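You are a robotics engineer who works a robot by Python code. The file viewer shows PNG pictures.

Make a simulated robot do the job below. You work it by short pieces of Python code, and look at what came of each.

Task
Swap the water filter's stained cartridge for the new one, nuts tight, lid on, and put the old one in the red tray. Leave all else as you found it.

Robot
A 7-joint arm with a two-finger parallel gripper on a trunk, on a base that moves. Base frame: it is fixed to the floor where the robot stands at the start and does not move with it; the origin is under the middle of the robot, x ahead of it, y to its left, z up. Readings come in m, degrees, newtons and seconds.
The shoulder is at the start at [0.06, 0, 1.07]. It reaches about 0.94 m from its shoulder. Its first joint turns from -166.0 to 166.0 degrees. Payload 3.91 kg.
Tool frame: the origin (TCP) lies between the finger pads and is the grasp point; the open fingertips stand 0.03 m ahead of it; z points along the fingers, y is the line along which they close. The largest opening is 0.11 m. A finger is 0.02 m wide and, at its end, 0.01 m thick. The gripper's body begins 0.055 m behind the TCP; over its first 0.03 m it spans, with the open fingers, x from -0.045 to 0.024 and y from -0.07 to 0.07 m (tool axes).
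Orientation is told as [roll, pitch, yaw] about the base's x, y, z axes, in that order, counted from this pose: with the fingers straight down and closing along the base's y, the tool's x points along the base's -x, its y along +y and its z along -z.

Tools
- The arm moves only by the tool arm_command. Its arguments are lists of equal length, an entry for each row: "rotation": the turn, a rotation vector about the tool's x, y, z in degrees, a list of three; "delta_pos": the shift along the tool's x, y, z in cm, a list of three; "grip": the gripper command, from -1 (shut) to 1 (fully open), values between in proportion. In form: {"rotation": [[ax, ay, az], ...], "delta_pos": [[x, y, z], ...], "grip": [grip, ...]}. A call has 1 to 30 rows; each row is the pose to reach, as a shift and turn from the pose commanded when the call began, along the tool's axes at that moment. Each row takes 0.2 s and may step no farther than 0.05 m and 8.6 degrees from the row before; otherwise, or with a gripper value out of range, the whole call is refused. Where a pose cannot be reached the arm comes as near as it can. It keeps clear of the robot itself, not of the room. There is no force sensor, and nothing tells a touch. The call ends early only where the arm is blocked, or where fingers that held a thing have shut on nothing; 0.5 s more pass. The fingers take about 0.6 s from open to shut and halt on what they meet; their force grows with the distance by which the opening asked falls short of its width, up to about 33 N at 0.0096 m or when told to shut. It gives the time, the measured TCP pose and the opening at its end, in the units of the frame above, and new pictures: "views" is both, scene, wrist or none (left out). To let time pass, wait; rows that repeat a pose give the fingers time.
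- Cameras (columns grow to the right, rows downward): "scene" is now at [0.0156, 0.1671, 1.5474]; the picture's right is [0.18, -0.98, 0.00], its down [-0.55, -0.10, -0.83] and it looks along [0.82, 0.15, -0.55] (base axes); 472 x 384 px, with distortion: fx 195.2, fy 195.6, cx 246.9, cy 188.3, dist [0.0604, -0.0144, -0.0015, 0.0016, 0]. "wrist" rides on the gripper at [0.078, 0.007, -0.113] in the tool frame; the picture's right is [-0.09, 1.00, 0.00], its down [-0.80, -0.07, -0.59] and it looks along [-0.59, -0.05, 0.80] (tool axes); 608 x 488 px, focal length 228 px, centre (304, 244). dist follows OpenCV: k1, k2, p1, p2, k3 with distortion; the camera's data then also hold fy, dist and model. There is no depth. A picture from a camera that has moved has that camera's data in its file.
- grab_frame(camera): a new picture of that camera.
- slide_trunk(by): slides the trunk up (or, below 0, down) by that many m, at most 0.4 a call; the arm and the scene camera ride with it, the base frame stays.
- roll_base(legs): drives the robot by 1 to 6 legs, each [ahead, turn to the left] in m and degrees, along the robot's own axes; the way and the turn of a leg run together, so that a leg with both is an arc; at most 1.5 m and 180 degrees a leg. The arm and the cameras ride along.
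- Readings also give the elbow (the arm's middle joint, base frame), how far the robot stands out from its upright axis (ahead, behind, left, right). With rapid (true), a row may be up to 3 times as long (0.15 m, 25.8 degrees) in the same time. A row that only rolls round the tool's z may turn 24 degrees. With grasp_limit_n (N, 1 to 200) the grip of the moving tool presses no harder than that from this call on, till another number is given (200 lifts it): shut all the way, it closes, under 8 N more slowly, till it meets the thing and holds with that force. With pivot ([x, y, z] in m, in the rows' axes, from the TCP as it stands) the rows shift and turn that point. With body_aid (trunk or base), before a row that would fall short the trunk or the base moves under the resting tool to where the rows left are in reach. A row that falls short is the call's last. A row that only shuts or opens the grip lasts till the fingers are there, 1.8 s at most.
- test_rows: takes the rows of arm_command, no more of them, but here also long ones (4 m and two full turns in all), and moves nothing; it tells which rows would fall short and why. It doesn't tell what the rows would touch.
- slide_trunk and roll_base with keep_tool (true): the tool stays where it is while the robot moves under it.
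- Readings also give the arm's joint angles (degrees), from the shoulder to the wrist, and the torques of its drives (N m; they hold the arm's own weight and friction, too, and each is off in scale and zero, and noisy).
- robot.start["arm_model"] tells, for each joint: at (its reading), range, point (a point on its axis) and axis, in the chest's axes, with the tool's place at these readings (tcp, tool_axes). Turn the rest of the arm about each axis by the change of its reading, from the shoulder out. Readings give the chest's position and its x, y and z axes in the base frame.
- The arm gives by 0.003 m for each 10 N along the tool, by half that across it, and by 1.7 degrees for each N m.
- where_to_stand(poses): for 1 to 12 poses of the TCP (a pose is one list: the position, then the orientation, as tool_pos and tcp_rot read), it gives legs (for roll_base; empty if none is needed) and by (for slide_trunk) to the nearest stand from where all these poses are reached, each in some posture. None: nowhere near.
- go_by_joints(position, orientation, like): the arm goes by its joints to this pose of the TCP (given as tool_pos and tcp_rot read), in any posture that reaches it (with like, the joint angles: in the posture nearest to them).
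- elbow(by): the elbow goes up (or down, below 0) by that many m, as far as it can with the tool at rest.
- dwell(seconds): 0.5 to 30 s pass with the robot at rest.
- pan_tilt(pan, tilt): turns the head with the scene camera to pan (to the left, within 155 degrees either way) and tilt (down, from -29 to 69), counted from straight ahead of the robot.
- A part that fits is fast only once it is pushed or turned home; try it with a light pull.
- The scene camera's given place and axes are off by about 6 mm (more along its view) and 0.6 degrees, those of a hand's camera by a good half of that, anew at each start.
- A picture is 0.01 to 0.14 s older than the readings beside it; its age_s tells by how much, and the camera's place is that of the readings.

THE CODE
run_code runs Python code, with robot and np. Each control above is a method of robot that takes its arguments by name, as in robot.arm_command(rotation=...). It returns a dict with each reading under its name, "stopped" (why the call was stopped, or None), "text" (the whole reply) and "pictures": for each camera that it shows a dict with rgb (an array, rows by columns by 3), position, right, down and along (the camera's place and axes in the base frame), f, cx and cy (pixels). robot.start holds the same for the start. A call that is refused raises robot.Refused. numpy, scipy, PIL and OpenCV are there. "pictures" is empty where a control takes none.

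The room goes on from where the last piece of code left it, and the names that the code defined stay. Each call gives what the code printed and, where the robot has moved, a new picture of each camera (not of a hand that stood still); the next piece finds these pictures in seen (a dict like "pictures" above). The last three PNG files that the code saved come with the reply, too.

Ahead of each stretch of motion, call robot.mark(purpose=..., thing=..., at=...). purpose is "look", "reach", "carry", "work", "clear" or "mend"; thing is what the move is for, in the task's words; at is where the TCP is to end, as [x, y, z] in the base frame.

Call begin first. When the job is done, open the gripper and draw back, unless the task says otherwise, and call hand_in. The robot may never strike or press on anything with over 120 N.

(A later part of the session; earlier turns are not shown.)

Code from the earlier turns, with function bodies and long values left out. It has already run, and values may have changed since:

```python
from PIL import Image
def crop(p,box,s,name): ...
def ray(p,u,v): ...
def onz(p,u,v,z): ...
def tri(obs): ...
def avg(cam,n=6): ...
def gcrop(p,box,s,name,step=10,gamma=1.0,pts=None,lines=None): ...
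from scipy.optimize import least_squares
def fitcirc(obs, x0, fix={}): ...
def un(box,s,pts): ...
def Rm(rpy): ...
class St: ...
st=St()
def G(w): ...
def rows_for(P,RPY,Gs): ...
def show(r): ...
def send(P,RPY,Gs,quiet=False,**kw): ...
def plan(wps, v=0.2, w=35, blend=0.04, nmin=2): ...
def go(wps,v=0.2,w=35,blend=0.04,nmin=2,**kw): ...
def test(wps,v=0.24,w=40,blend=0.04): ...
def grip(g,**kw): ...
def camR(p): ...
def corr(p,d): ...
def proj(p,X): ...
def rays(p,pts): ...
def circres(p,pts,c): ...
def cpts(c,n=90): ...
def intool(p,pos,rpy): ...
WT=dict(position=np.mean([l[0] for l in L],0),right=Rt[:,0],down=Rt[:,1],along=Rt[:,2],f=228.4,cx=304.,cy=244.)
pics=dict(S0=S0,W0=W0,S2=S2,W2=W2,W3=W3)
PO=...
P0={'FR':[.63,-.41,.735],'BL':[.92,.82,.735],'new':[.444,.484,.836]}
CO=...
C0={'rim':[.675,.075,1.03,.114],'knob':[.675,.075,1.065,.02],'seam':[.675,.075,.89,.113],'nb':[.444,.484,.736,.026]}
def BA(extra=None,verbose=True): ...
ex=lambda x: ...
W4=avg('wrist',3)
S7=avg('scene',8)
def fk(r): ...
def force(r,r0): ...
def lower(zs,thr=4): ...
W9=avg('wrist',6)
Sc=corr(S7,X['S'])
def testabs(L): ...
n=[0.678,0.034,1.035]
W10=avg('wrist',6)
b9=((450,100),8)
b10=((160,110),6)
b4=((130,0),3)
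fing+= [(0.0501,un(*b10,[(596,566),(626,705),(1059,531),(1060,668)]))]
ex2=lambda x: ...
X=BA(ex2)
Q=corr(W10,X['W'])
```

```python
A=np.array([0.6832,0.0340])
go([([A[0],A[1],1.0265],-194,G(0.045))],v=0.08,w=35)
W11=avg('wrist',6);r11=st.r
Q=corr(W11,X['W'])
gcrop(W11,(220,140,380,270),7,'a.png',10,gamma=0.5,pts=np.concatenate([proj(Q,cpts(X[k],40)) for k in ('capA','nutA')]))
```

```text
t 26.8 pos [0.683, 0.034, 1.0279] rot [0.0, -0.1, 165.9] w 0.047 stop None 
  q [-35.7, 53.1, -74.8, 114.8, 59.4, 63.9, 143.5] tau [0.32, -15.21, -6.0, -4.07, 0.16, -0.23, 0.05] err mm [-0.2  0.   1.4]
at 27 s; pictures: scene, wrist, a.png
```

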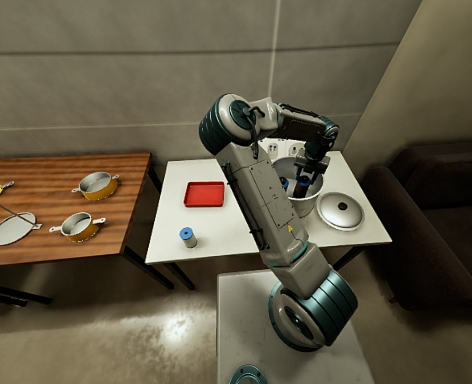

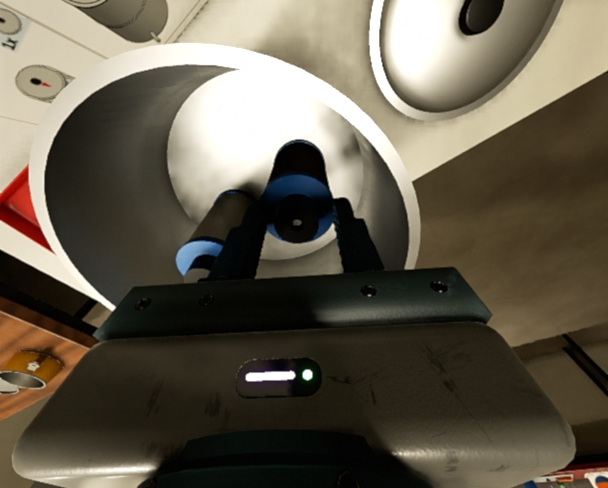

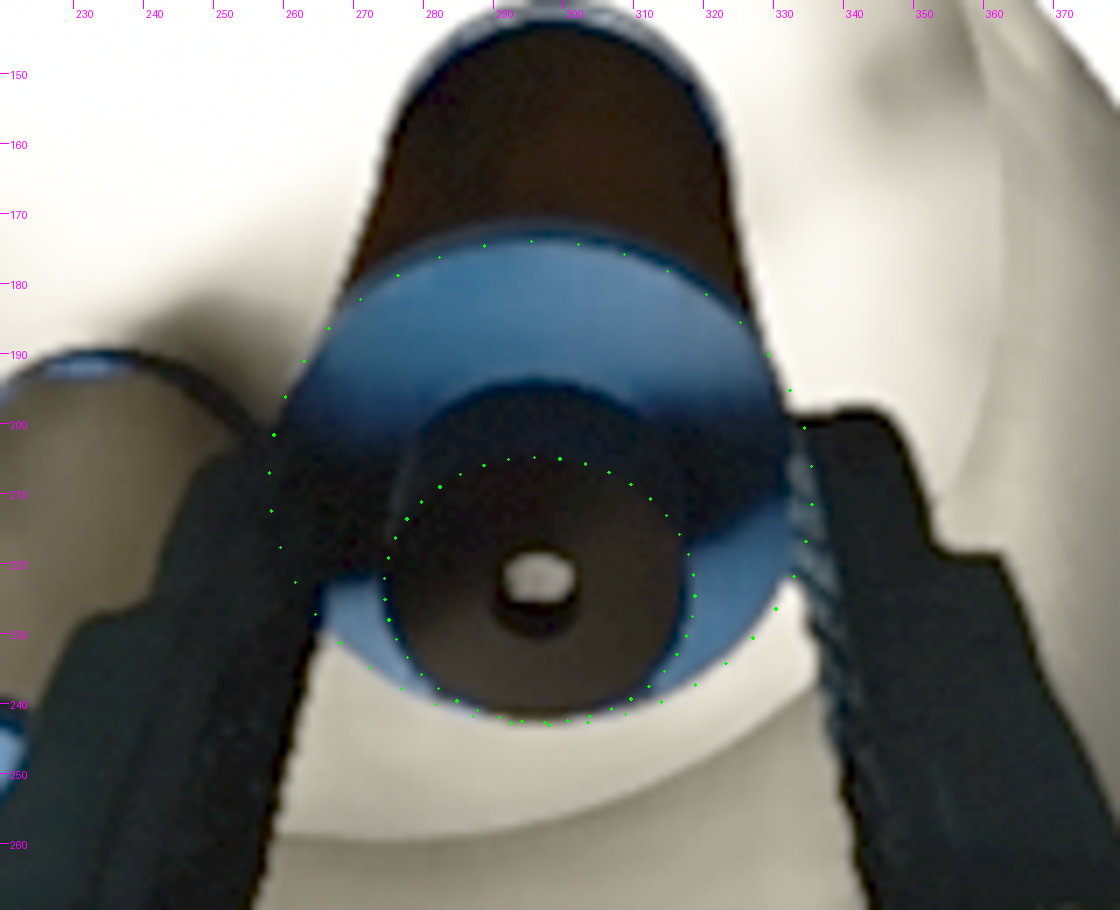

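```python
T=corr(WT,X['W'])
print(proj(T,[[0,0,0.018]]), onz(T,296.1,224.3,0.018), onz(Q,296.1,224.3,1.0095))
off=onz(T,296.1,224.3,0.018);off[2]=0
d=Rm(st.rpy)@off;print(d)
send([st.p+0.7*d],[st.rpy],[-1])
W12=avg('wrist',3);r12=st.r
robot.mark(purpose="work",thing="nut of the stained cartridge",at=[float(st.p[0]),float(st.p[1]),1.03])
def turn(deg,dz=0,step=14,g=None,**kw):
    n=2
    while True:
        k=np.arange(n);wt=np.minimum(1,np.minimum((k+1)/2,(n-k)/2))
        if abs(deg)*wt.max()/wt.sum()<=step:break
        n+=1
    s=np.cumsum(wt)/wt.sum()
    return send([st.p+[0,0,dz*t] for t in s],[st.rpy+[0,0,deg*t] for t in s],[st.g if g is None else g]*n,**kw)
turn(100,0.0006,step=12)
W13=avg('wrist',3);r13=st.r;print(force(r13,r12))
def side(ps,box,s,name,gamma=0.5):
    ims=[]
    for p in ps: gcrop(p,box,s,'/tmp/t.png',10,gamma); ims.append(np.array(Image.open('/tmp/t.png')))
    Image.fromarray(np.hstack(ims)).save(name)
side([W12,W13],(250,150,350,260),6,'a.png')
```

```text
[[298.0932 222.0091]] [-0.0016 -0.0015  0.018 ] [0.6838 0.034  1.0095]
[-0.0012  0.0018  0.    ]
t 27.7 pos [0.6838, 0.0352, 1.0284] rot [-0.2, 0.1, 165.9] w 0.0269 stop None 
  q [-36.1, 53.0, -74.9, 115.1, 59.5, 63.7, 143.5] tau [1.27, -15.96, -5.57, -3.41, -0.43, 0.35, 0.07] err mm [ 1.4 -0.1  1.9]
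t 30.1 pos [0.684, 0.0331, 1.0282] rot [-0.2, 0.2, -94.1] w 0.0257 stop None 
  q [-26.4, 38.2, -56.6, 114.8, 42.4, 50.4, 56.4] tau [-1.59, -15.44, -2.43, -3.12, -0.28, 1.1, 0.01] err mm [ 1.6 -2.2  1.1]
[ 1.7531 -4.0753  2.6234]
at 30 s; pictures: scene, wrist, t.png, a.png
```

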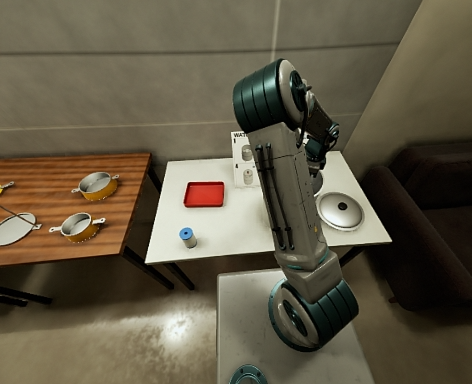

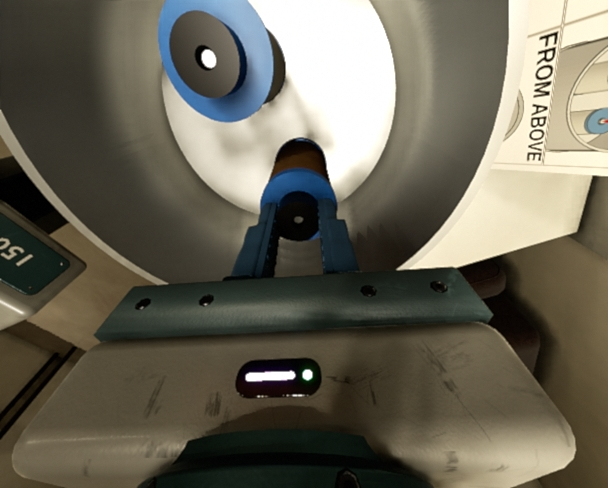

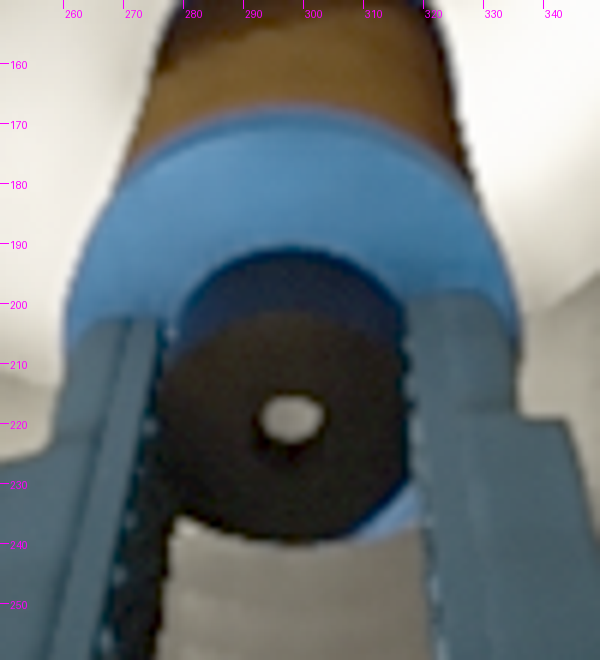

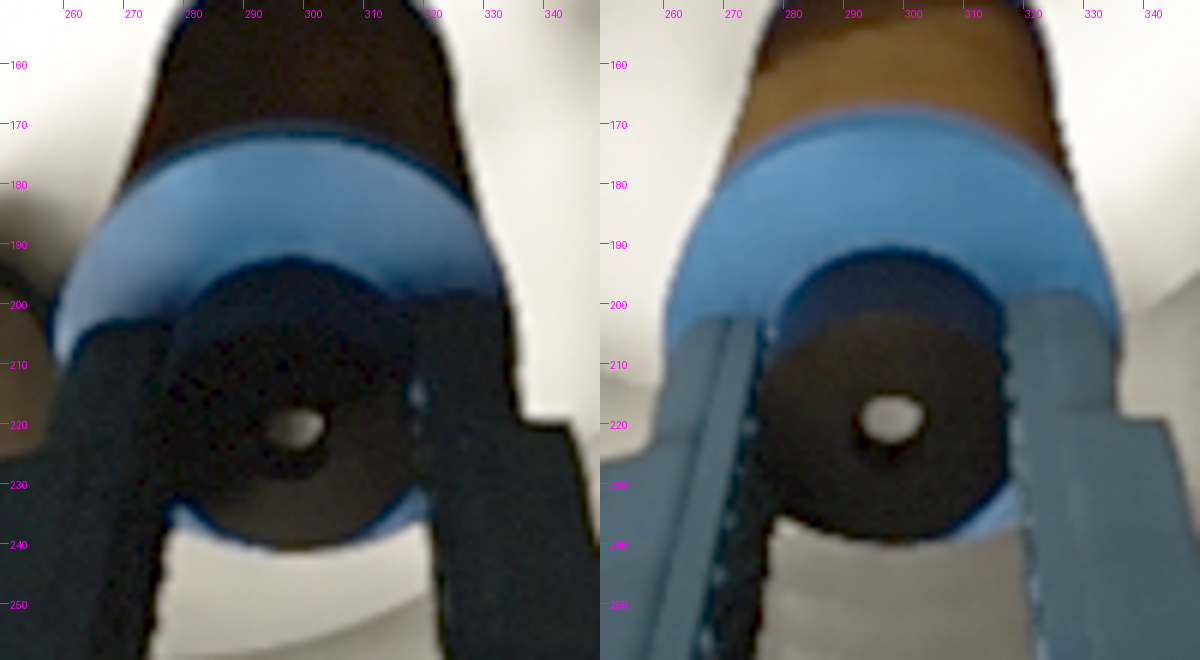

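```python
def turn(deg,to=None,step=14,g=None,**kw):
    n=2
    while True:
        k=np.arange(n);wt=np.minimum(1,np.minimum((k+1)/2,(n-k)/2))
        if abs(deg)*wt.max()/wt.sum()<=step:break
        n+=1
    s=np.cumsum(wt)/wt.sum();d=np.zeros(3) if to is None else np.array(to)-st.p
    return send([st.p+d*[min(1,4*t),min(1,4*t),t] for t in s],[st.rpy+[0,0,deg*t] for t in s],[st.g if g is None else g]*n,**kw)
def side(ps,box,s,name,gamma=0.5):
    ims=[]
    for p in ps: gcrop(p,box,s,'/tmp/t.bmp',10,gamma); ims.append(np.array(Image.open('/tmp/t.bmp')))
    Image.fromarray(np.hstack(ims)).save(name)
A=np.array([0.6836,0.0340])
turn(200,[A[0],A[1],1.029],step=16)
W14=avg('wrist',5);r14=st.r
side([W13,W14],(250,150,350,260),6,'a.png')
```

```text
t 33.2 pos [0.6833, 0.0368, 1.0291] rot [-0.3, -0.1, 106.1] w 0.0257 stop None 
  q [10.0, 25.3, -8.2, 114.9, 5.7, 40.0, -111.9] tau [3.79, -17.45, -3.09, -7.38, -1.06, -0.21, 0.09] err mm [-0.3  2.8  0.1]
at 33 s; pictures: scene, wrist, a.png
```

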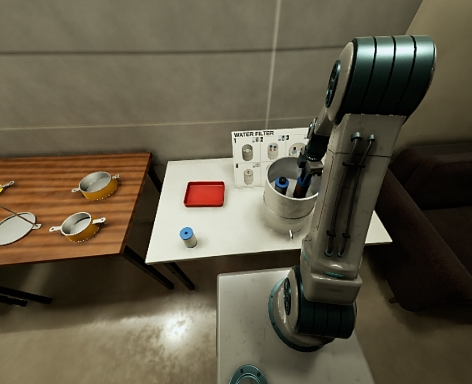

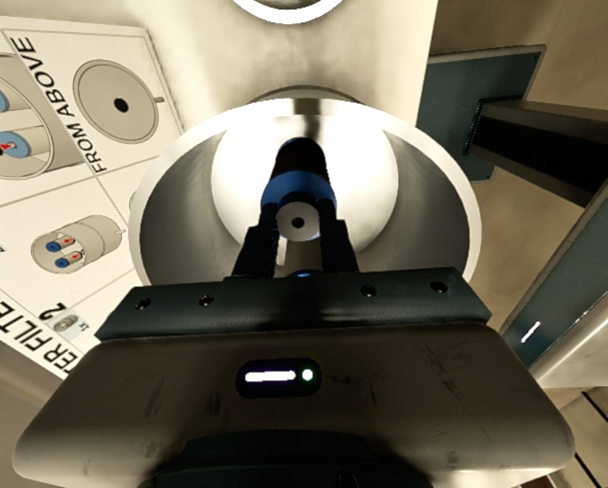

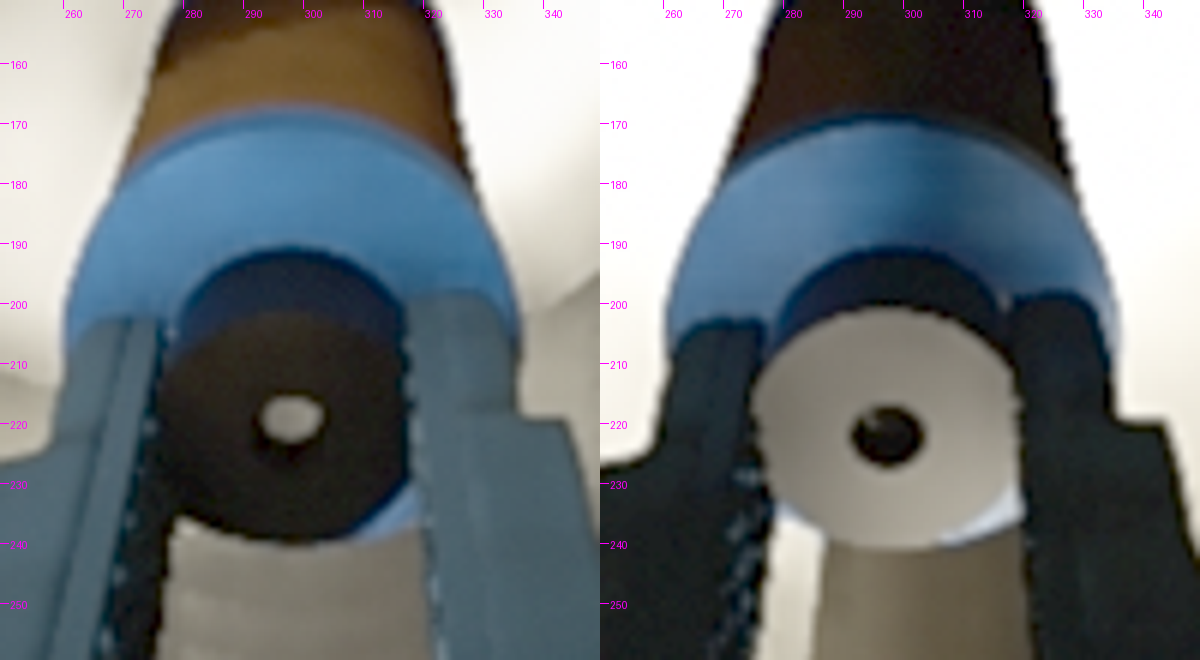

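```python
turn(45,[A[0]+0.0005,A[1]+0.0008,1.0325],step=14)
W15=avg('wrist',5);r15=st.r;print(force(r15,r14))
side([W14,W15],(250,150,350,260),6,'a.png')
```

```text
t 34.6 pos [0.6819, 0.0354, 1.029] rot [-0.5, -0.2, 151.2] w 0.0257 stop None 
  q [18.1, 24.9, 1.4, 115.1, -0.2, 39.9, -151.8] tau [1.36, -21.74, -0.56, -10.61, -0.47, -0.65, -0.01] err mm [-2.2  0.6 -3.5]
[-2.1863 -4.8373 -9.0163]
at 35 s; pictures: scene, wrist, a.png
```

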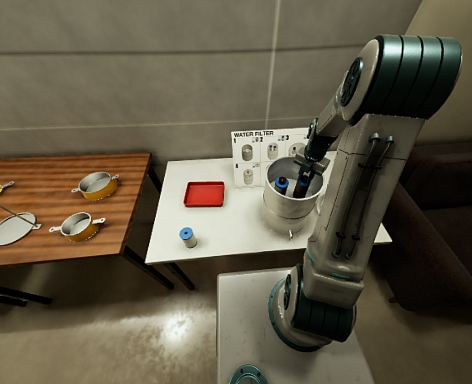

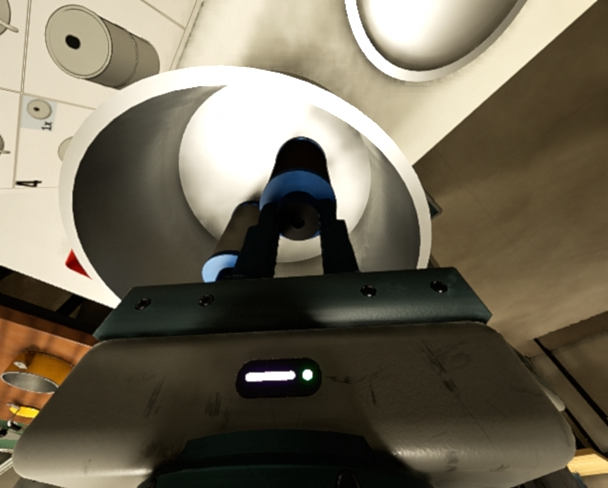

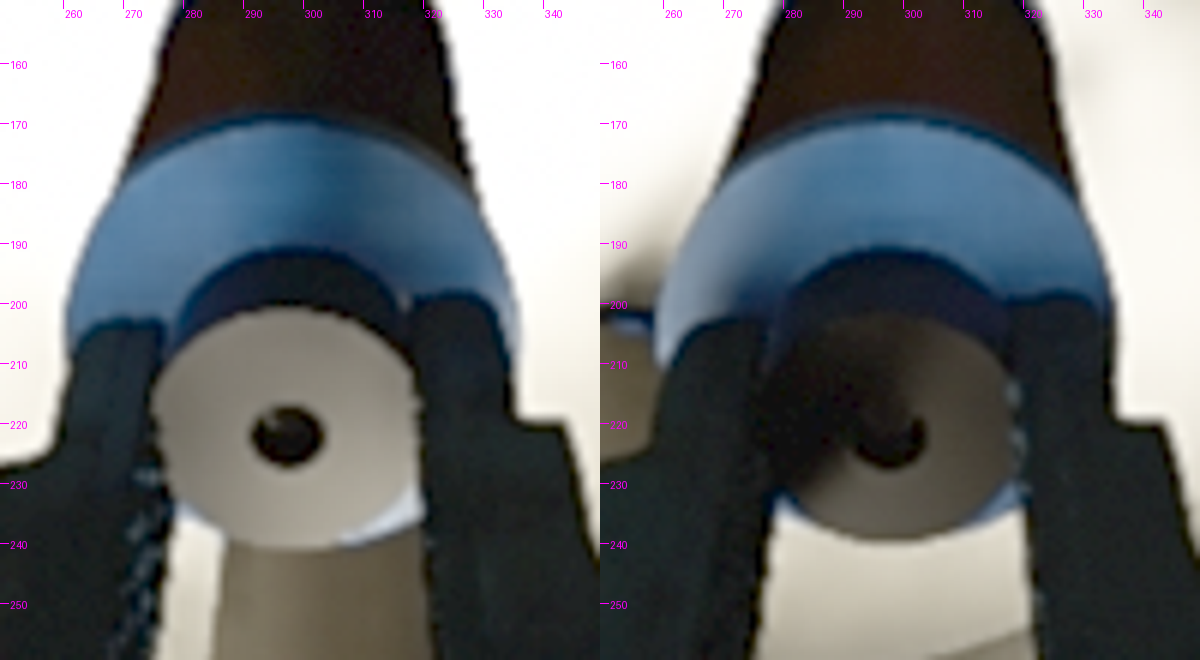

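```python
A=np.array([0.6833,0.0345])
send([[A[0],A[1],1.029]]*2,[st.rpy]*2,[G(0.044)]*2)
turn(-345,[A[0],A[1],1.0275],step=22)
W16=avg('wrist',5);r16=st.r
side([W11,W16],(250,150,350,260),6,'a.png')
```

```text
t 35.4 pos [0.6822, 0.0333, 1.0294] rot [0.0, 0.0, 150.8] w 0.0438 stop None 
  q [17.8, 24.9, 1.0, 115.1, -0.7, 39.9, -151.1] tau [0.27, -16.46, 0.22, -7.22, -0.06, -0.02, 0.09] err mm [-1.1 -1.2  0.4]
t 39.4 pos [0.6825, 0.0342, 1.0278] rot [-0.3, 0.0, 165.9] w 0.0438 stop None 
  q [-36.0, 53.3, -75.3, 114.9, 59.7, 64.2, 143.1] tau [0.96, -16.22, -6.46, -5.29, -0.12, -0.08, -0.01] err mm [-0.8 -0.3  0.3]
at 39 s; pictures: scene, wrist, a.png
```

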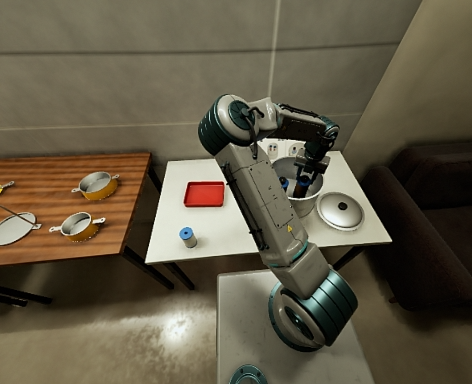

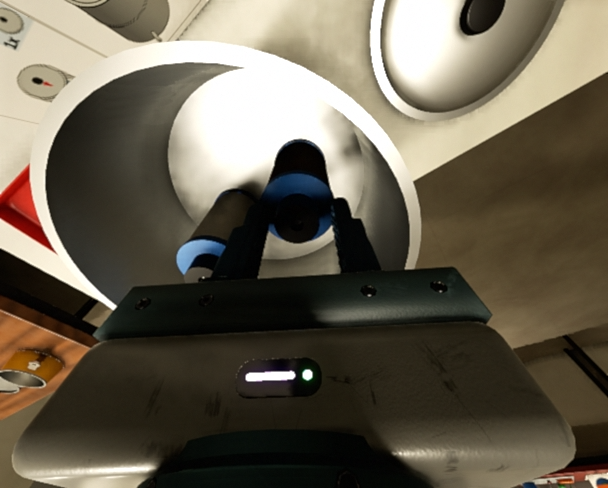

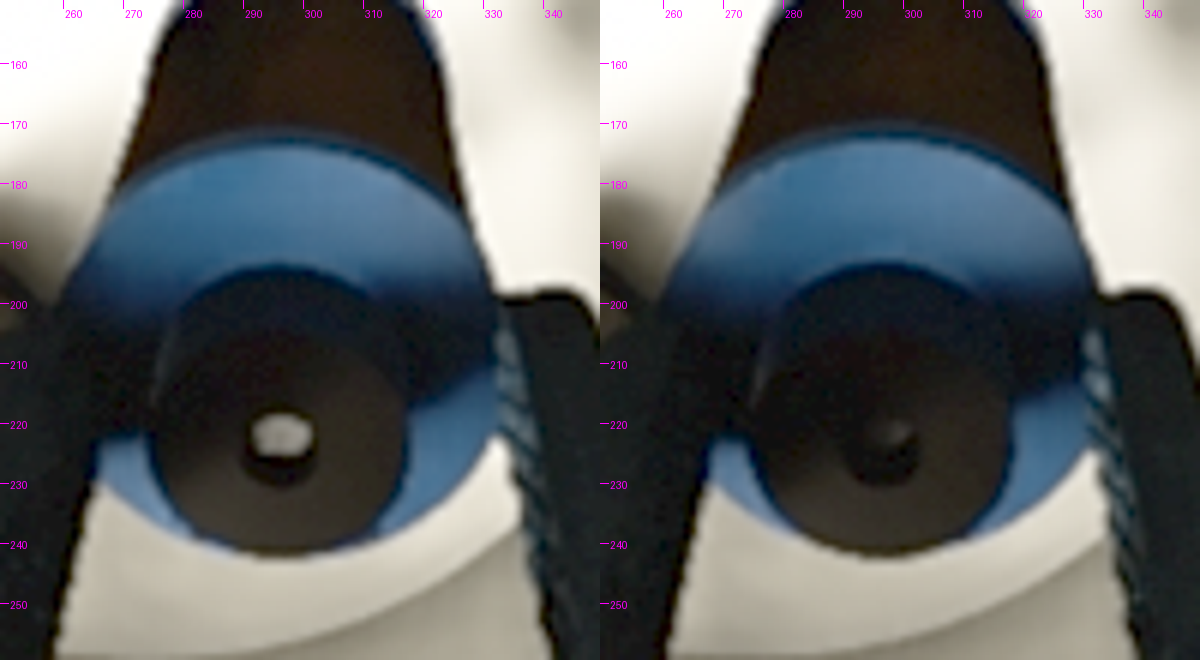

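```python
grip(-1);r17=st.r;W17=avg('wrist',3)
for i,z in enumerate((1.031,1.0316)):
    turn(172,[A[0],A[1],z],step=18)
    F=force(st.r,r16);print(F)
    if st.r['tool_pos'][2]-z>-0.0005 and st.r['joint torques'][3]>-7.9:break
W18=avg('wrist',5)
side([W17,W18],(250,150,350,260),6,'a.png')
```

```text
t 40.0 pos [0.6842, 0.0359, 1.0289] rot [-0.3, 0.0, 166.0] w 0.0273 stop None 
  q [-36.0, 53.2, -75.2, 114.9, 59.8, 64.3, 143.1] tau [1.53, -16.28, -7.06, -4.72, -0.3, -0.2, 0.01] err mm [0.9 1.4 1.4]
t 42.6 pos [0.6859, 0.035, 1.029] rot [-0.1, 0.0, -21.6] w 0.0273 stop None 
  q [-15.2, 30.8, -40.0, 114.7, 28.0, 44.2, -3.6] tau [0.99, -18.77, -3.58, -6.11, -0.4, 0.71, 0.09] err mm [ 2.6  0.5 -2. ]
[ 3.4975 -1.7935 -5.2078]
t 45.2 pos [0.6829, 0.0351, 1.0302] rot [-0.1, 0.0, 150.2] w 0.0273 stop None 
  q [18.3, 25.0, 1.7, 115.0, -0.9, 40.0, -150.3] tau [2.87, -20.78, -1.16, -8.59, -0.59, 0.06, -0.02] err mm [-0.4  0.6 -1.4]
[  0.527   -0.38   -12.5309]
at 45 s; pictures: scene, wrist, a.png
```

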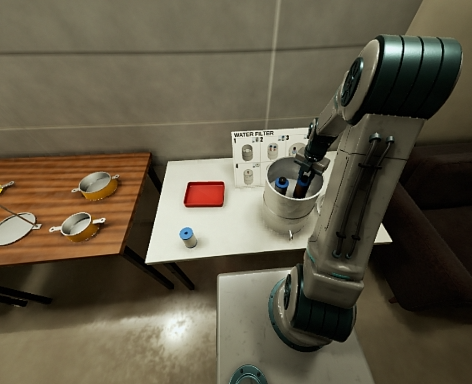

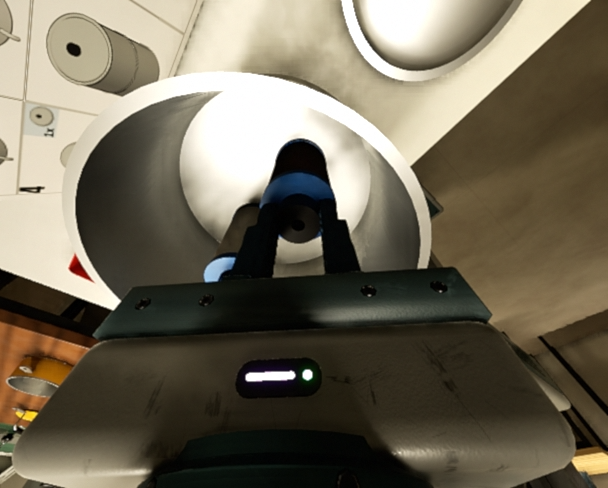

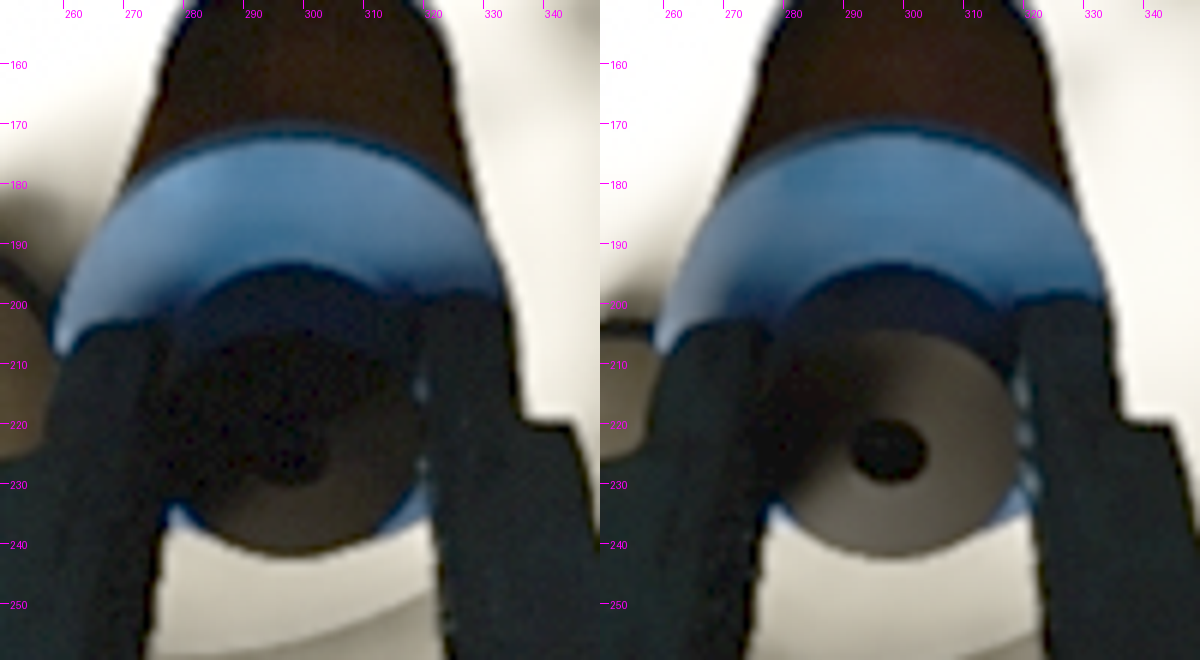

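```python
free151=dict(st.r);free151['joint torques']=[0.27,-16.46,0.22,-7.22,-0.06,-0.02,0.09]
print(force(st.r,free151))
turn(10,[A[0]+0.0002,A[1]+0.0008,1.034],step=8)
print(force(st.r,free151))
```

```text
[ 0.5342  4.0677 -7.7713]
t 46.0 pos [0.6828, 0.035, 1.0302] rot [-0.1, -0.1, 160.5] w 0.0273 stop None 
  q [20.4, 25.0, 4.3, 114.9, -2.6, 40.1, -158.8] tau [2.03, -22.42, -0.2, -11.07, -0.5, -0.14, 0.03] err mm [-0.7 -0.3 -3.8]
[ -0.6795   2.8846 -13.5431]
at 46 s; pictures: scene, wrist
```

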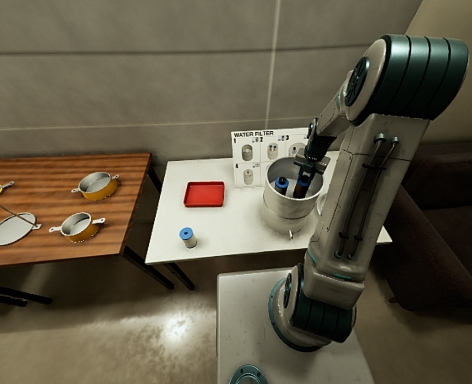

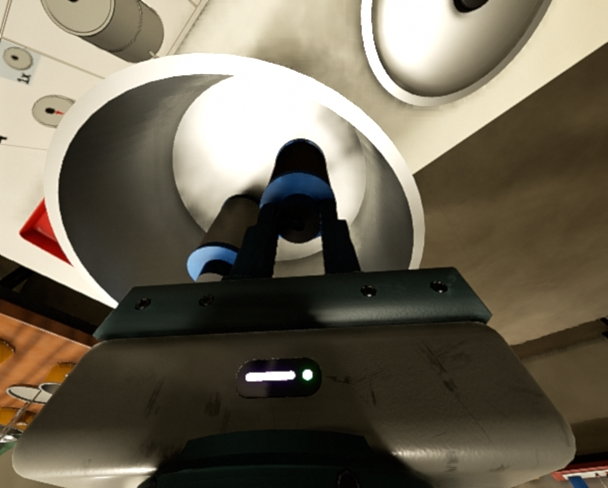

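```python
A=np.array([0.6838,0.0350])
send([[A[0],A[1],1.030]]*2,[st.rpy]*2,[G(0.044)]*2);free160=st.r;W19=avg('wrist',4)
turn(-360,[A[0],A[1],1.0285],step=22);freem200=st.r
W20=avg('wrist',4)
grip(-1);W21=avg('wrist',3);print(force(st.r,freem200))
tot=699
for i,z in enumerate((1.0325,1.033,1.0335)):
    turn(120,[A[0],A[1],z],step=18);tot+=120
    if st.r['tool_pos'][2]-z>-0.0008:break
print(tot)
W22=avg('wrist',5)
side([W20,W21,W22],(250,150,350,260),4.5,'a.png')
```

```text
t 46.6 pos [0.6846, 0.0345, 1.0299] rot [-0.1, 0.0, 160.0] w 0.0445 stop None 
  q [20.4, 25.0, 4.2, 114.8, -2.6, 40.2, -158.5] tau [0.21, -16.69, 0.35, -7.06, -0.03, -0.01, 0.08] err mm [ 0.8 -0.5 -0.1]
t 50.7 pos [0.6835, 0.0351, 1.0291] rot [-0.3, 0.0, 159.8] w 0.0445 stop None 
  q [-36.5, 54.4, -76.6, 114.8, 60.7, 65.6, 148.6] tau [0.75, -16.79, -6.69, -4.97, -0.15, -0.17, 0.0] err mm [-0.3  0.1  0.6]
t 51.7 pos [0.6836, 0.0352, 1.0291] rot [-0.3, 0.0, 159.8] w 0.0273 stop None 
  q [-36.5, 54.4, -76.5, 114.8, 60.6, 65.6, 148.6] tau [0.27, -16.79, -6.77, -4.52, -0.07, -0.02, 0.03] err mm [-0.2  0.2  0.6]
[ 0.2963 -0.7145 -0.1525]
t 53.7 pos [0.6841, 0.0345, 1.0292] rot [-0.1, -0.1, -79.9] w 0.0273 stop None 
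  q [-25.1, 36.6, -54.1, 114.7, 39.5, 49.2, 44.9] tau [1.16, -18.68, -5.34, -7.51, -0.44, 0.39, 0.02] err mm [ 0.3 -0.5 -3.3]
t 55.9 pos [0.6849, 0.0363, 1.0303] rot [-0.1, -0.2, 40.3] w 0.0273 stop None 
  q [-3.4, 26.9, -24.7, 114.8, 16.6, 41.5, -55.7] tau [2.4, -20.27, -3.32, -8.12, -0.71, 0.03, -0.01] err mm [ 1.1  1.3 -2.7]
t 57.8 pos [0.6849, 0.0347, 1.029] rot [0.0, -0.1, 160.5] w 0.0273 stop None 
  q [19.6, 24.9, 3.2, 114.8, -1.8, 40.4, -159.7] tau [1.91, -21.09, -0.58, -9.48, -0.52, -0.28, 0.06] err mm [ 1.1 -0.3 -4.5]
1059
at 58 s; pictures: scene, wrist, a.png
```

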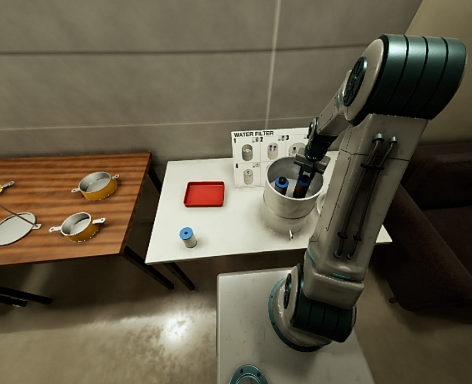

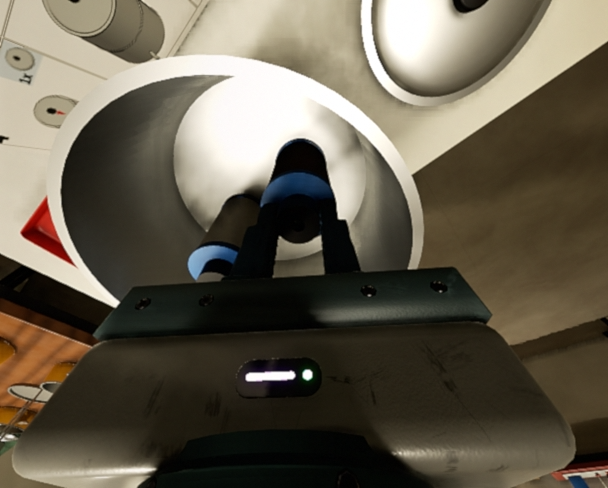

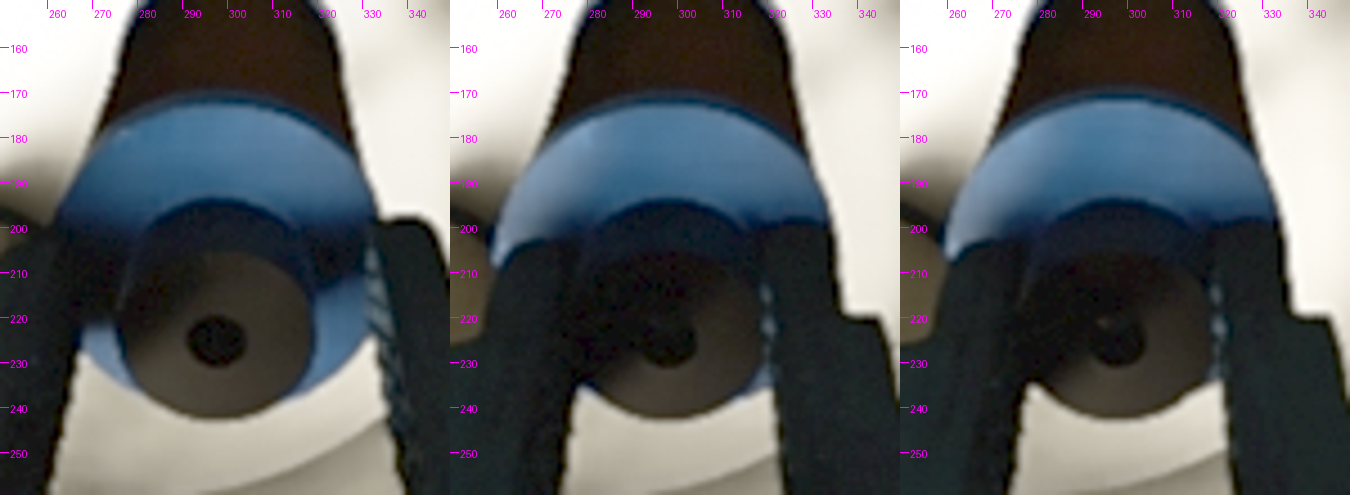

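```python
from scipy.ndimage import map_coordinates,gaussian_filter
def edges(Q,c,rad=3,n=180,sign=0,ch=None,mask=None,thr=6,arange=None):
    im=Q['rgb'].astype(float);im=im.mean(2) if ch is None else im@np.array(ch);im=gaussian_filter(im,.6)
    P=proj(Q,cpts(c,n));P2=proj(Q,cpts([c[0],c[1],c[2],c[3]+1e-4],n));t=np.roll(P,-1,0)-np.roll(P,1,0);N=np.stack([t[:,1],-t[:,0]],1);N/=np.linalg.norm(N,axis=1)[:,None]
    N*=np.sign((N*(P2-P)).sum(1))[:,None]
    s=np.arange(-rad,rad+.01,.1);out=[]
    H,Wd=im.shape
    for p,nn in zip(P,N):
        if not(rad+2<p[0]<Wd-rad-2 and rad+2<p[1]<H-rad-2):continue
        if mask and not mask(*p):continue
        f=lambda o:map_coordinates(im,[p[1]+nn[1]*(s+o),p[0]+nn[0]*(s+o)],order=1)
        g=f(.5)-f(-.5);g=np.abs(g) if sign==0 else g*sign
        i=np.argmax(g)
        if g[i]<thr or i<4 or i>len(s)-5:continue
        w=np.clip(g-.6*g[i],0,None)*(np.abs(s-s[i])<1.5);out.append(p+nn*(w@s/w.sum()))
    return np.array(out)
def fit1(Q,pts,c0,free=(0,1,2,3)):
    c0=np.array(c0,float);free=list(free)
    def full(q):c=c0.copy();c[free]=q;return c
    s=least_squares(lambda q:circres(Q,pts,full(q)),c0[free],x_scale=.003,loss='soft_l1',f_scale=.3)
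    return full(s.x),round(float(np.median(np.abs(s.fun))),2),len(pts)
nohand=lambda u,v:v<262 and not(225<u<375 and v>190)
Q=corr(W10,X['W']);c=[.6708,.0775,1.026,.103]
for rad in (6,3):
    c,e,n=fit1(Q,edges(Q,c,rad,sign=1,mask=nohand),c,(0,1,3))
print(c,e,n);cin=c.copy()
for nm in ('W11','W12','W15','W16','W17','W18','W19','W20','W21','W22'):
    Q=corr(globals()[nm],X['W']);c=cin
    for rad in (6,3): c,e,n=fit1(Q,edges(Q,c,rad,360,sign=1,mask=nohand),c,(0,1,2))
    b=Q['rgb'][:,294:301,2].astype(float).mean(1);g=np.gradient(gaussian_filter(b,.6))
    def pk(a,b_,sg):
        gg=g[a:b_]*sg;i=np.argmax(gg);w=np.clip(gg-.4*gg[i],0,None);return a+(w@np.arange(b_-a))/w.sum()
    print(nm,c,e,n,'cam above rim %.4f'%(Q['position'][2]-c[2]),'camz %.4f'%Q['position'][2],'cap %.2f nut %.2f d %.2f'%(pk(160,180,1),pk(185,200,-1),pk(185,200,-1)-pk(160,180,1)))
```

```text
[0.6661 0.0757 1.026  0.1066] 0.84 48
W11 [0.6718 0.077  1.0266 0.1066] 0.09 153 cam above rim 0.1096 camz 1.1362 cap 174.14 nut 193.51 d 19.37
W12 [0.6724 0.0773 1.026  0.1066] 0.1 156 cam above rim 0.1099 camz 1.1359 cap 173.01 nut 192.12 d 19.11
W15 [0.6721 0.0771 1.027  0.1066] 0.11 96 cam above rim 0.1108 camz 1.1377 cap 170.13 nut 190.47 d 20.34
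W16 [0.6726 0.0773 1.0247 0.1066] 0.11 154 cam above rim 0.1103 camz 1.1350 cap 173.08 nut 193.01 d 19.93
W17 [0.6727 0.0772 1.0257 0.1066] 0.11 153 cam above rim 0.1099 camz 1.1356 cap 173.12 nut 193.05 d 19.93
W18 [0.67   0.0774 1.0252 0.1066] 0.11 67 cam above rim 0.1125 camz 1.1377 cap 172.17 nut 193.03 d 20.87
W19 [0.6715 0.0763 1.0259 0.1066] 0.1 151 cam above rim 0.1124 camz 1.1383 cap 173.06 nut 193.15 d 20.09
W20 [0.6692 0.0766 1.0247 0.1066] 0.16 65 cam above rim 0.1134 camz 1.1380 cap 172.99 nut 193.38 d 20.39
W21 [0.6691 0.0764 1.0242 0.1066] 0.15 65 cam above rim 0.1138 camz 1.1380 cap 173.07 nut 193.55 d 20.48
W22 [0.672  0.0766 1.0252 0.1066] 0.08 151 cam above rim 0.1123 camz 1.1374 cap 171.99 nut 193.30 d 21.32
at 58 s; pictures: none, as the robot has not moved
```

```python
cin=np.array([.672,.0772,1.0258,.1066])
for nm in ('W11','W12','W14','W15','W16','W17','W18','W19','W20','W21','W22'):
    Q=corr(globals()[nm],X['W']);c=cin
    for rad in (8,4,2.5): c,e,n=fit1(Q,edges(Q,c,rad,360,sign=1,mask=nohand),c,(0,1,2))
    print(nm,c,e,n,'cam above rim %.4f'%(Q['position'][2]-c[2]),'camz %.4f'%Q['position'][2])
side([W11,W16,W20,W22],(270,160,325,250),6,'a.png',gamma=0.4)
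```

```text
W11 [0.6717 0.077  1.0266 0.1066] 0.08 152 cam above rim 0.1096 camz 1.1362
W12 [0.6724 0.0773 1.026  0.1066] 0.1 156 cam above rim 0.1100 camz 1.1359
W14 [0.6726 0.0787 1.0257 0.1066] 0.09 121 cam above rim 0.1107 camz 1.1363
W15 [0.6721 0.0771 1.0271 0.1066] 0.1 149 cam above rim 0.1106 camz 1.1377
W16 [0.6726 0.0774 1.0247 0.1066] 0.11 156 cam above rim 0.1104 camz 1.1350
W17 [0.6727 0.0772 1.0257 0.1066] 0.11 153 cam above rim 0.1099 camz 1.1356
W18 [0.6708 0.0777 1.0267 0.1066] 0.08 146 cam above rim 0.1110 camz 1.1377
W19 [0.6715 0.0763 1.0259 0.1066] 0.1 151 cam above rim 0.1125 camz 1.1383
W20 [0.6704 0.0772 1.0268 0.1066] 0.09 151 cam above rim 0.1112 camz 1.1380
W21 [0.6705 0.0771 1.0269 0.1066] 0.09 151 cam above rim 0.1112 camz 1.1380
W22 [0.672  0.0766 1.0251 0.1066] 0.09 151 cam above rim 0.1123 camz 1.1374
at 58 s; pictures: a.png
```

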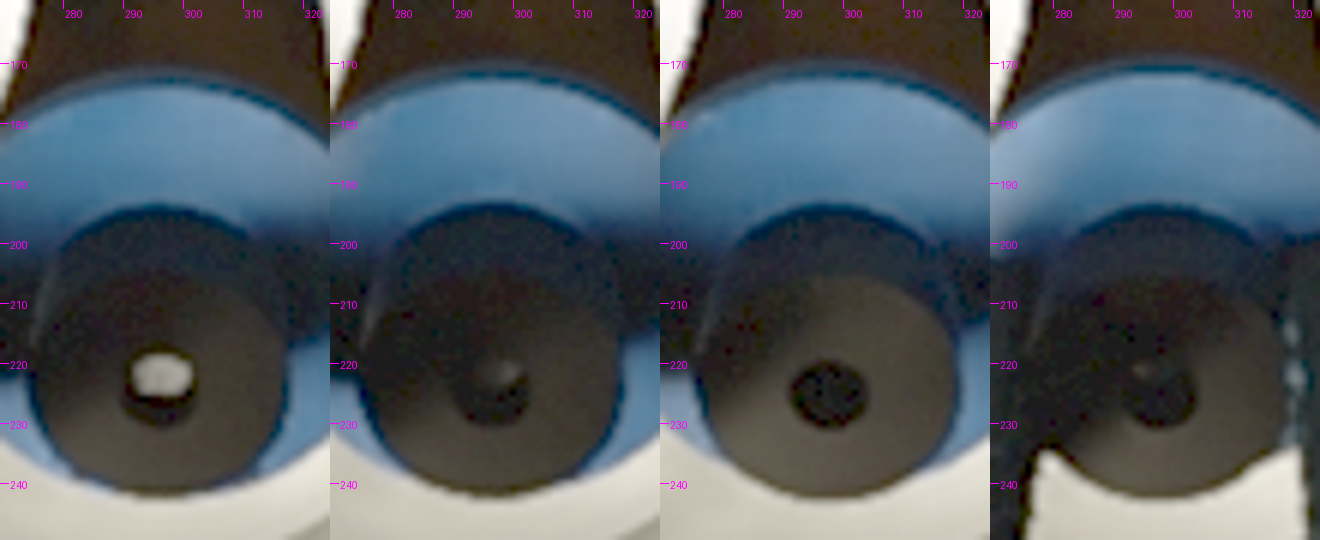

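```python
def camh(p=None):
    p=p or avg('wrist',2)
    Q=corr(p,X['W']);c=cin
    for rad in (8,4,2.5): c,e,n=fit1(Q,edges(Q,c,rad,360,sign=1,mask=nohand),c,(0,1,2))
    return Q['position'][2]-c[2],c,e,n
def cycle(z0):
    global tot
    send([[A[0],A[1],z0]]*2,[st.rpy]*2,[G(0.044)]*2,quiet=True)
    turn(-200-st.rpy[2],[A[0],A[1],z0],step=22,quiet=True)
    grip(-1);h0=camh();print(h0)
    for i,z in enumerate((z0+.0042,z0+.0048)):
        turn(180,[A[0],A[1],z],step=20);tot+=180
        h=camh();print(tot,h,'rise',h[0]-h0[0])
        if h[0]-h0[0]>0.0027 and st.r['tool_pos'][2]-z>-0.0015:return True
    return False
A=np.array([0.6840,0.0351])
print(cycle(1.0297))
W23=avg('wrist',4)
side([W22,W23],(250,150,350,260),6,'a.png')
```

```text
t 63.1 pos [0.684, 0.0344, 1.0309] rot [-0.1, -0.2, 159.8] w 0.0274 stop None 
  q [-36.4, 54.5, -76.6, 114.5, 60.5, 65.9, 148.9] tau [0.54, -16.39, -6.75, -5.01, 0.03, -0.01, -0.04] err mm [ 0.  -0.7  1.2]
(np.float64(0.1119939487197883), array([0.6731, 0.077 , 1.0254, 0.1066]), 0.11, 149)
t 65.7 pos [0.6848, 0.0337, 1.0303] rot [-0.1, 0.0, -20.0] w 0.0274 stop None 
  q [-15.8, 30.7, -40.7, 114.7, 28.1, 44.6, -5.6] tau [1.28, -19.62, -3.71, -7.84, -0.39, 0.19, 0.0] err mm [ 0.8 -1.4 -3.6]
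1239 (np.float64(0.11290098054969055), array([0.6712, 0.0773, 1.0267, 0.1066]), 0.09, 111) rise 0.0009070318299022606
t 68.0 pos [0.6831, 0.0347, 1.0352] rot [-0.2, 0.2, 160.1] w 0.0274 stop None 
  q [19.3, 24.5, 2.9, 114.6, -1.6, 40.8, -159.5] tau [0.73, -17.25, 0.73, -6.91, 0.02, -0.18, 0.02] err mm [-0.9 -0.4  0.7]
1419 (np.float64(0.11706105229671349), array([0.67  , 0.0771, 1.0258, 0.1066]), 0.09, 153) rise 0.0050671035769251915
True
at 68 s; pictures: scene, wrist, a.png
```

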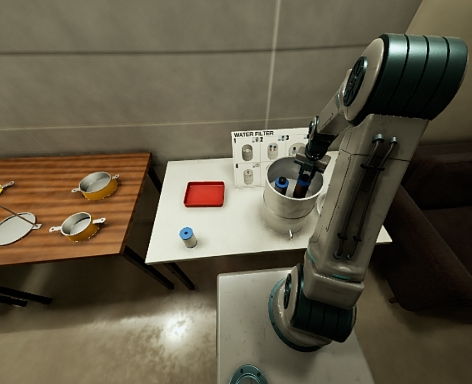

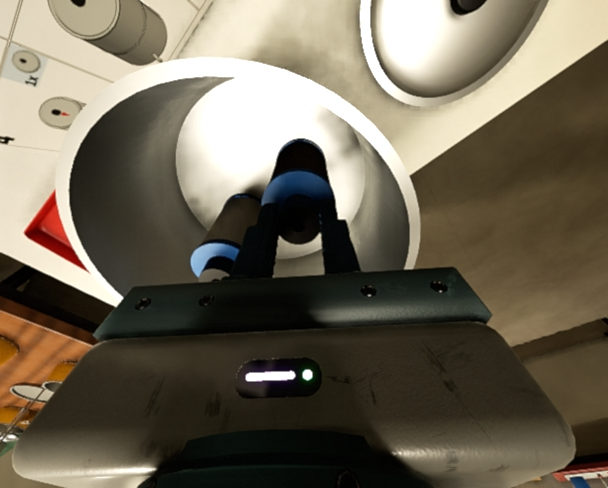

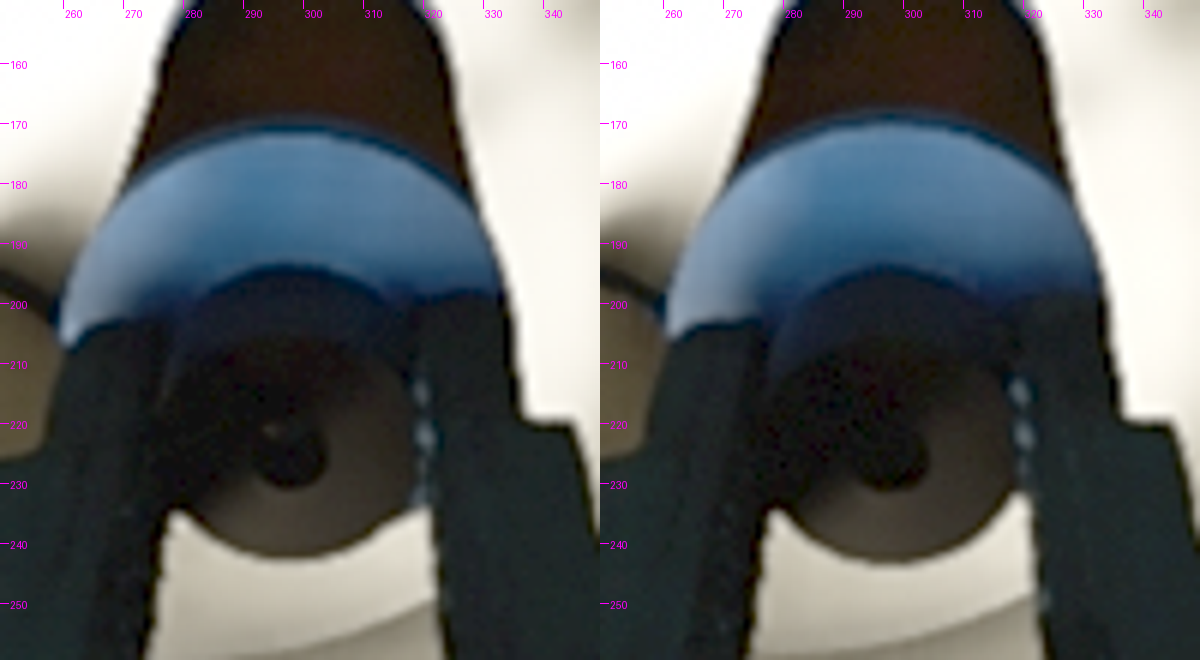

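```python
NUT=np.array([0.531,0.322])
robot.mark(purpose="carry",thing="nut",at=[0.531,0.322,0.772])
go([([A[0],A[1],1.062],160,None)],v=0.05)
W24=avg('wrist',4)
test([([A[0],A[1],1.10],160,None),([NUT[0],NUT[1],1.10],125,None),([NUT[0],NUT[1],0.82],106,None),([NUT[0],NUT[1],0.77],106,None)])
side([W23,W24],(250,130,350,260),6,'a.png')
```

```text
t 69.3 pos [0.6839, 0.0358, 1.0639] rot [-0.2, 0.1, 159.9] w 0.0274 stop None 
  q [19.5, 21.8, 3.2, 113.3, -1.4, 44.8, -159.4] tau [0.73, -16.46, 0.53, -7.81, -0.05, -0.03, 0.02] err mm [-0.1  0.7  1.9]
every row is in reach
at 69 s; pictures: scene, wrist, a.png
```

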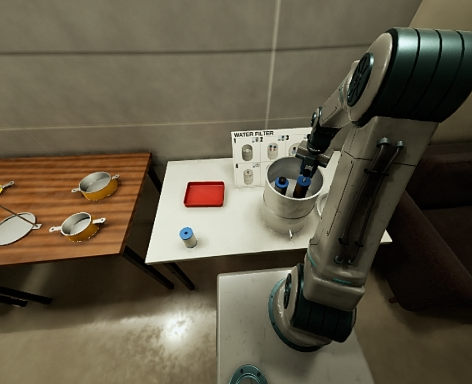

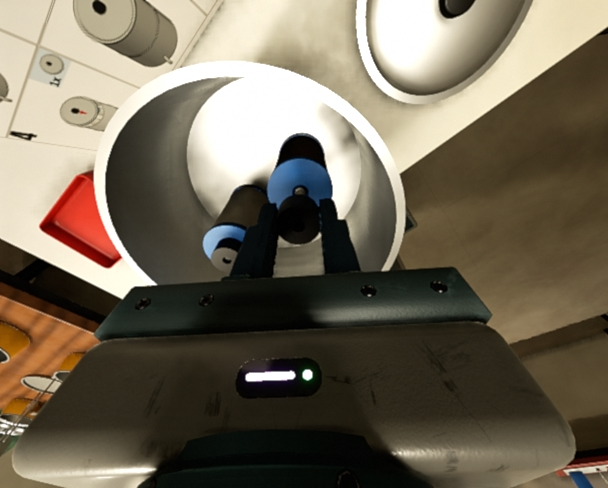

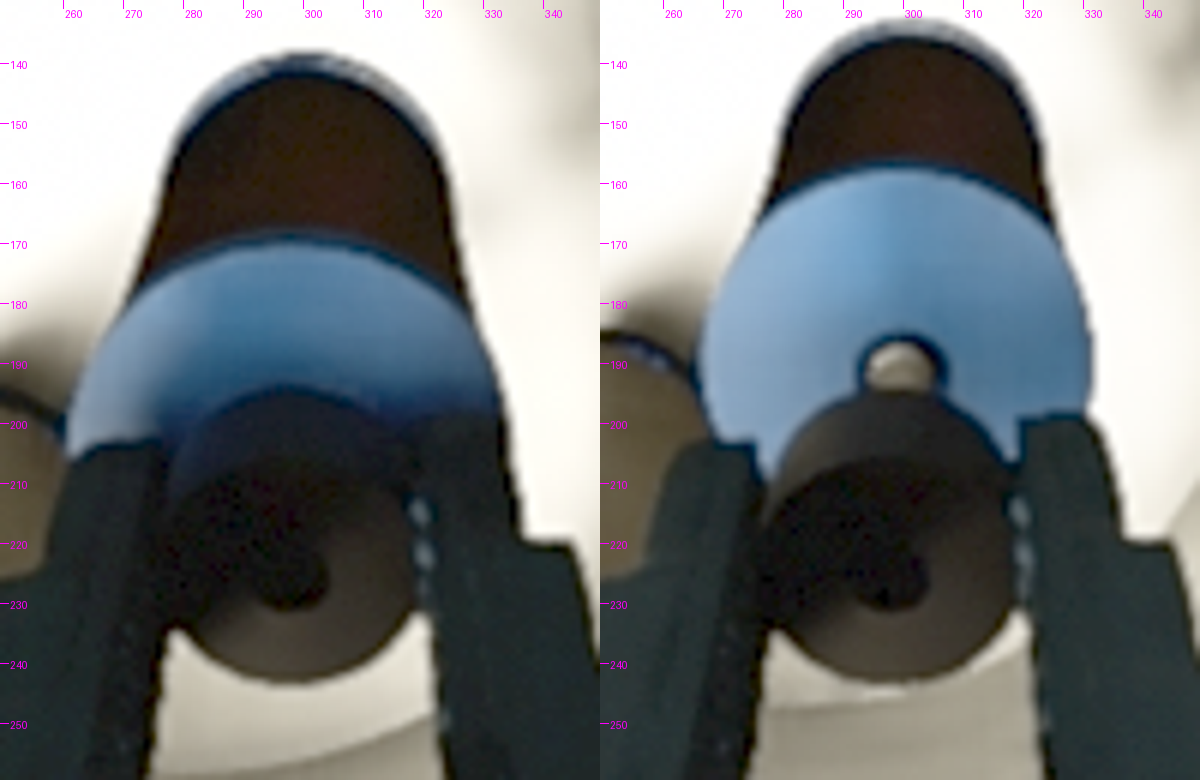

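```python
go([([A[0],A[1],1.10],160,None),([NUT[0],NUT[1],1.10],125,None),([NUT[0],NUT[1],0.82],106,None),([NUT[0],NUT[1],0.778],106,None)],v=0.22,blend=0.05)
lower([0.774,0.7715,0.769,0.7665],3.0)
W25=avg('wrist',4)
side([W24,W25],(250,130,350,260),6,'a.png')
```

```text
t 73.1 pos [0.5304, 0.3216, 0.7795] rot [0.1, 0.0, 106.1] w 0.0274 stop None 
  q [-26.8, 56.3, 0.6, 118.2, -5.6, 5.5, -57.4] tau [0.17, -20.16, 0.2, -2.18, 0.05, -0.15, 0.07] err mm [-0.6 -0.4  1.5]
0.774 [0.5299, 0.322, 0.776] [0.1, 0.0, 106.1] 0.0274 [0.68, -20.84, 0.42, -2.36, -0.05, -0.04, 0.03] [ 0.2  0.4 -2.5]
0.7715 [0.5299, 0.3223, 0.7728] [0.1, 0.0, 106.1] 0.0274 [0.4, -20.74, 0.15, -2.63, -0.07, -0.14, 0.05] [-0.4  0.2 -1.8]
0.769 [0.531, 0.3219, 0.77] [0.1, 0.0, 106.1] 0.0274 [0.15, -20.63, 0.1, -2.58, -0.05, -0.13, 0.07] [-0.2  0.2 -1.5]
0.7665 [0.531, 0.3216, 0.7696] [0.1, 0.0, 106.1] 0.0274 [0.06, -18.49, 0.05, -2.3, -0.07, -0.38, 0.07] [-1.  -0.6  5.3]
at 75 s; pictures: scene, wrist, a.png
```

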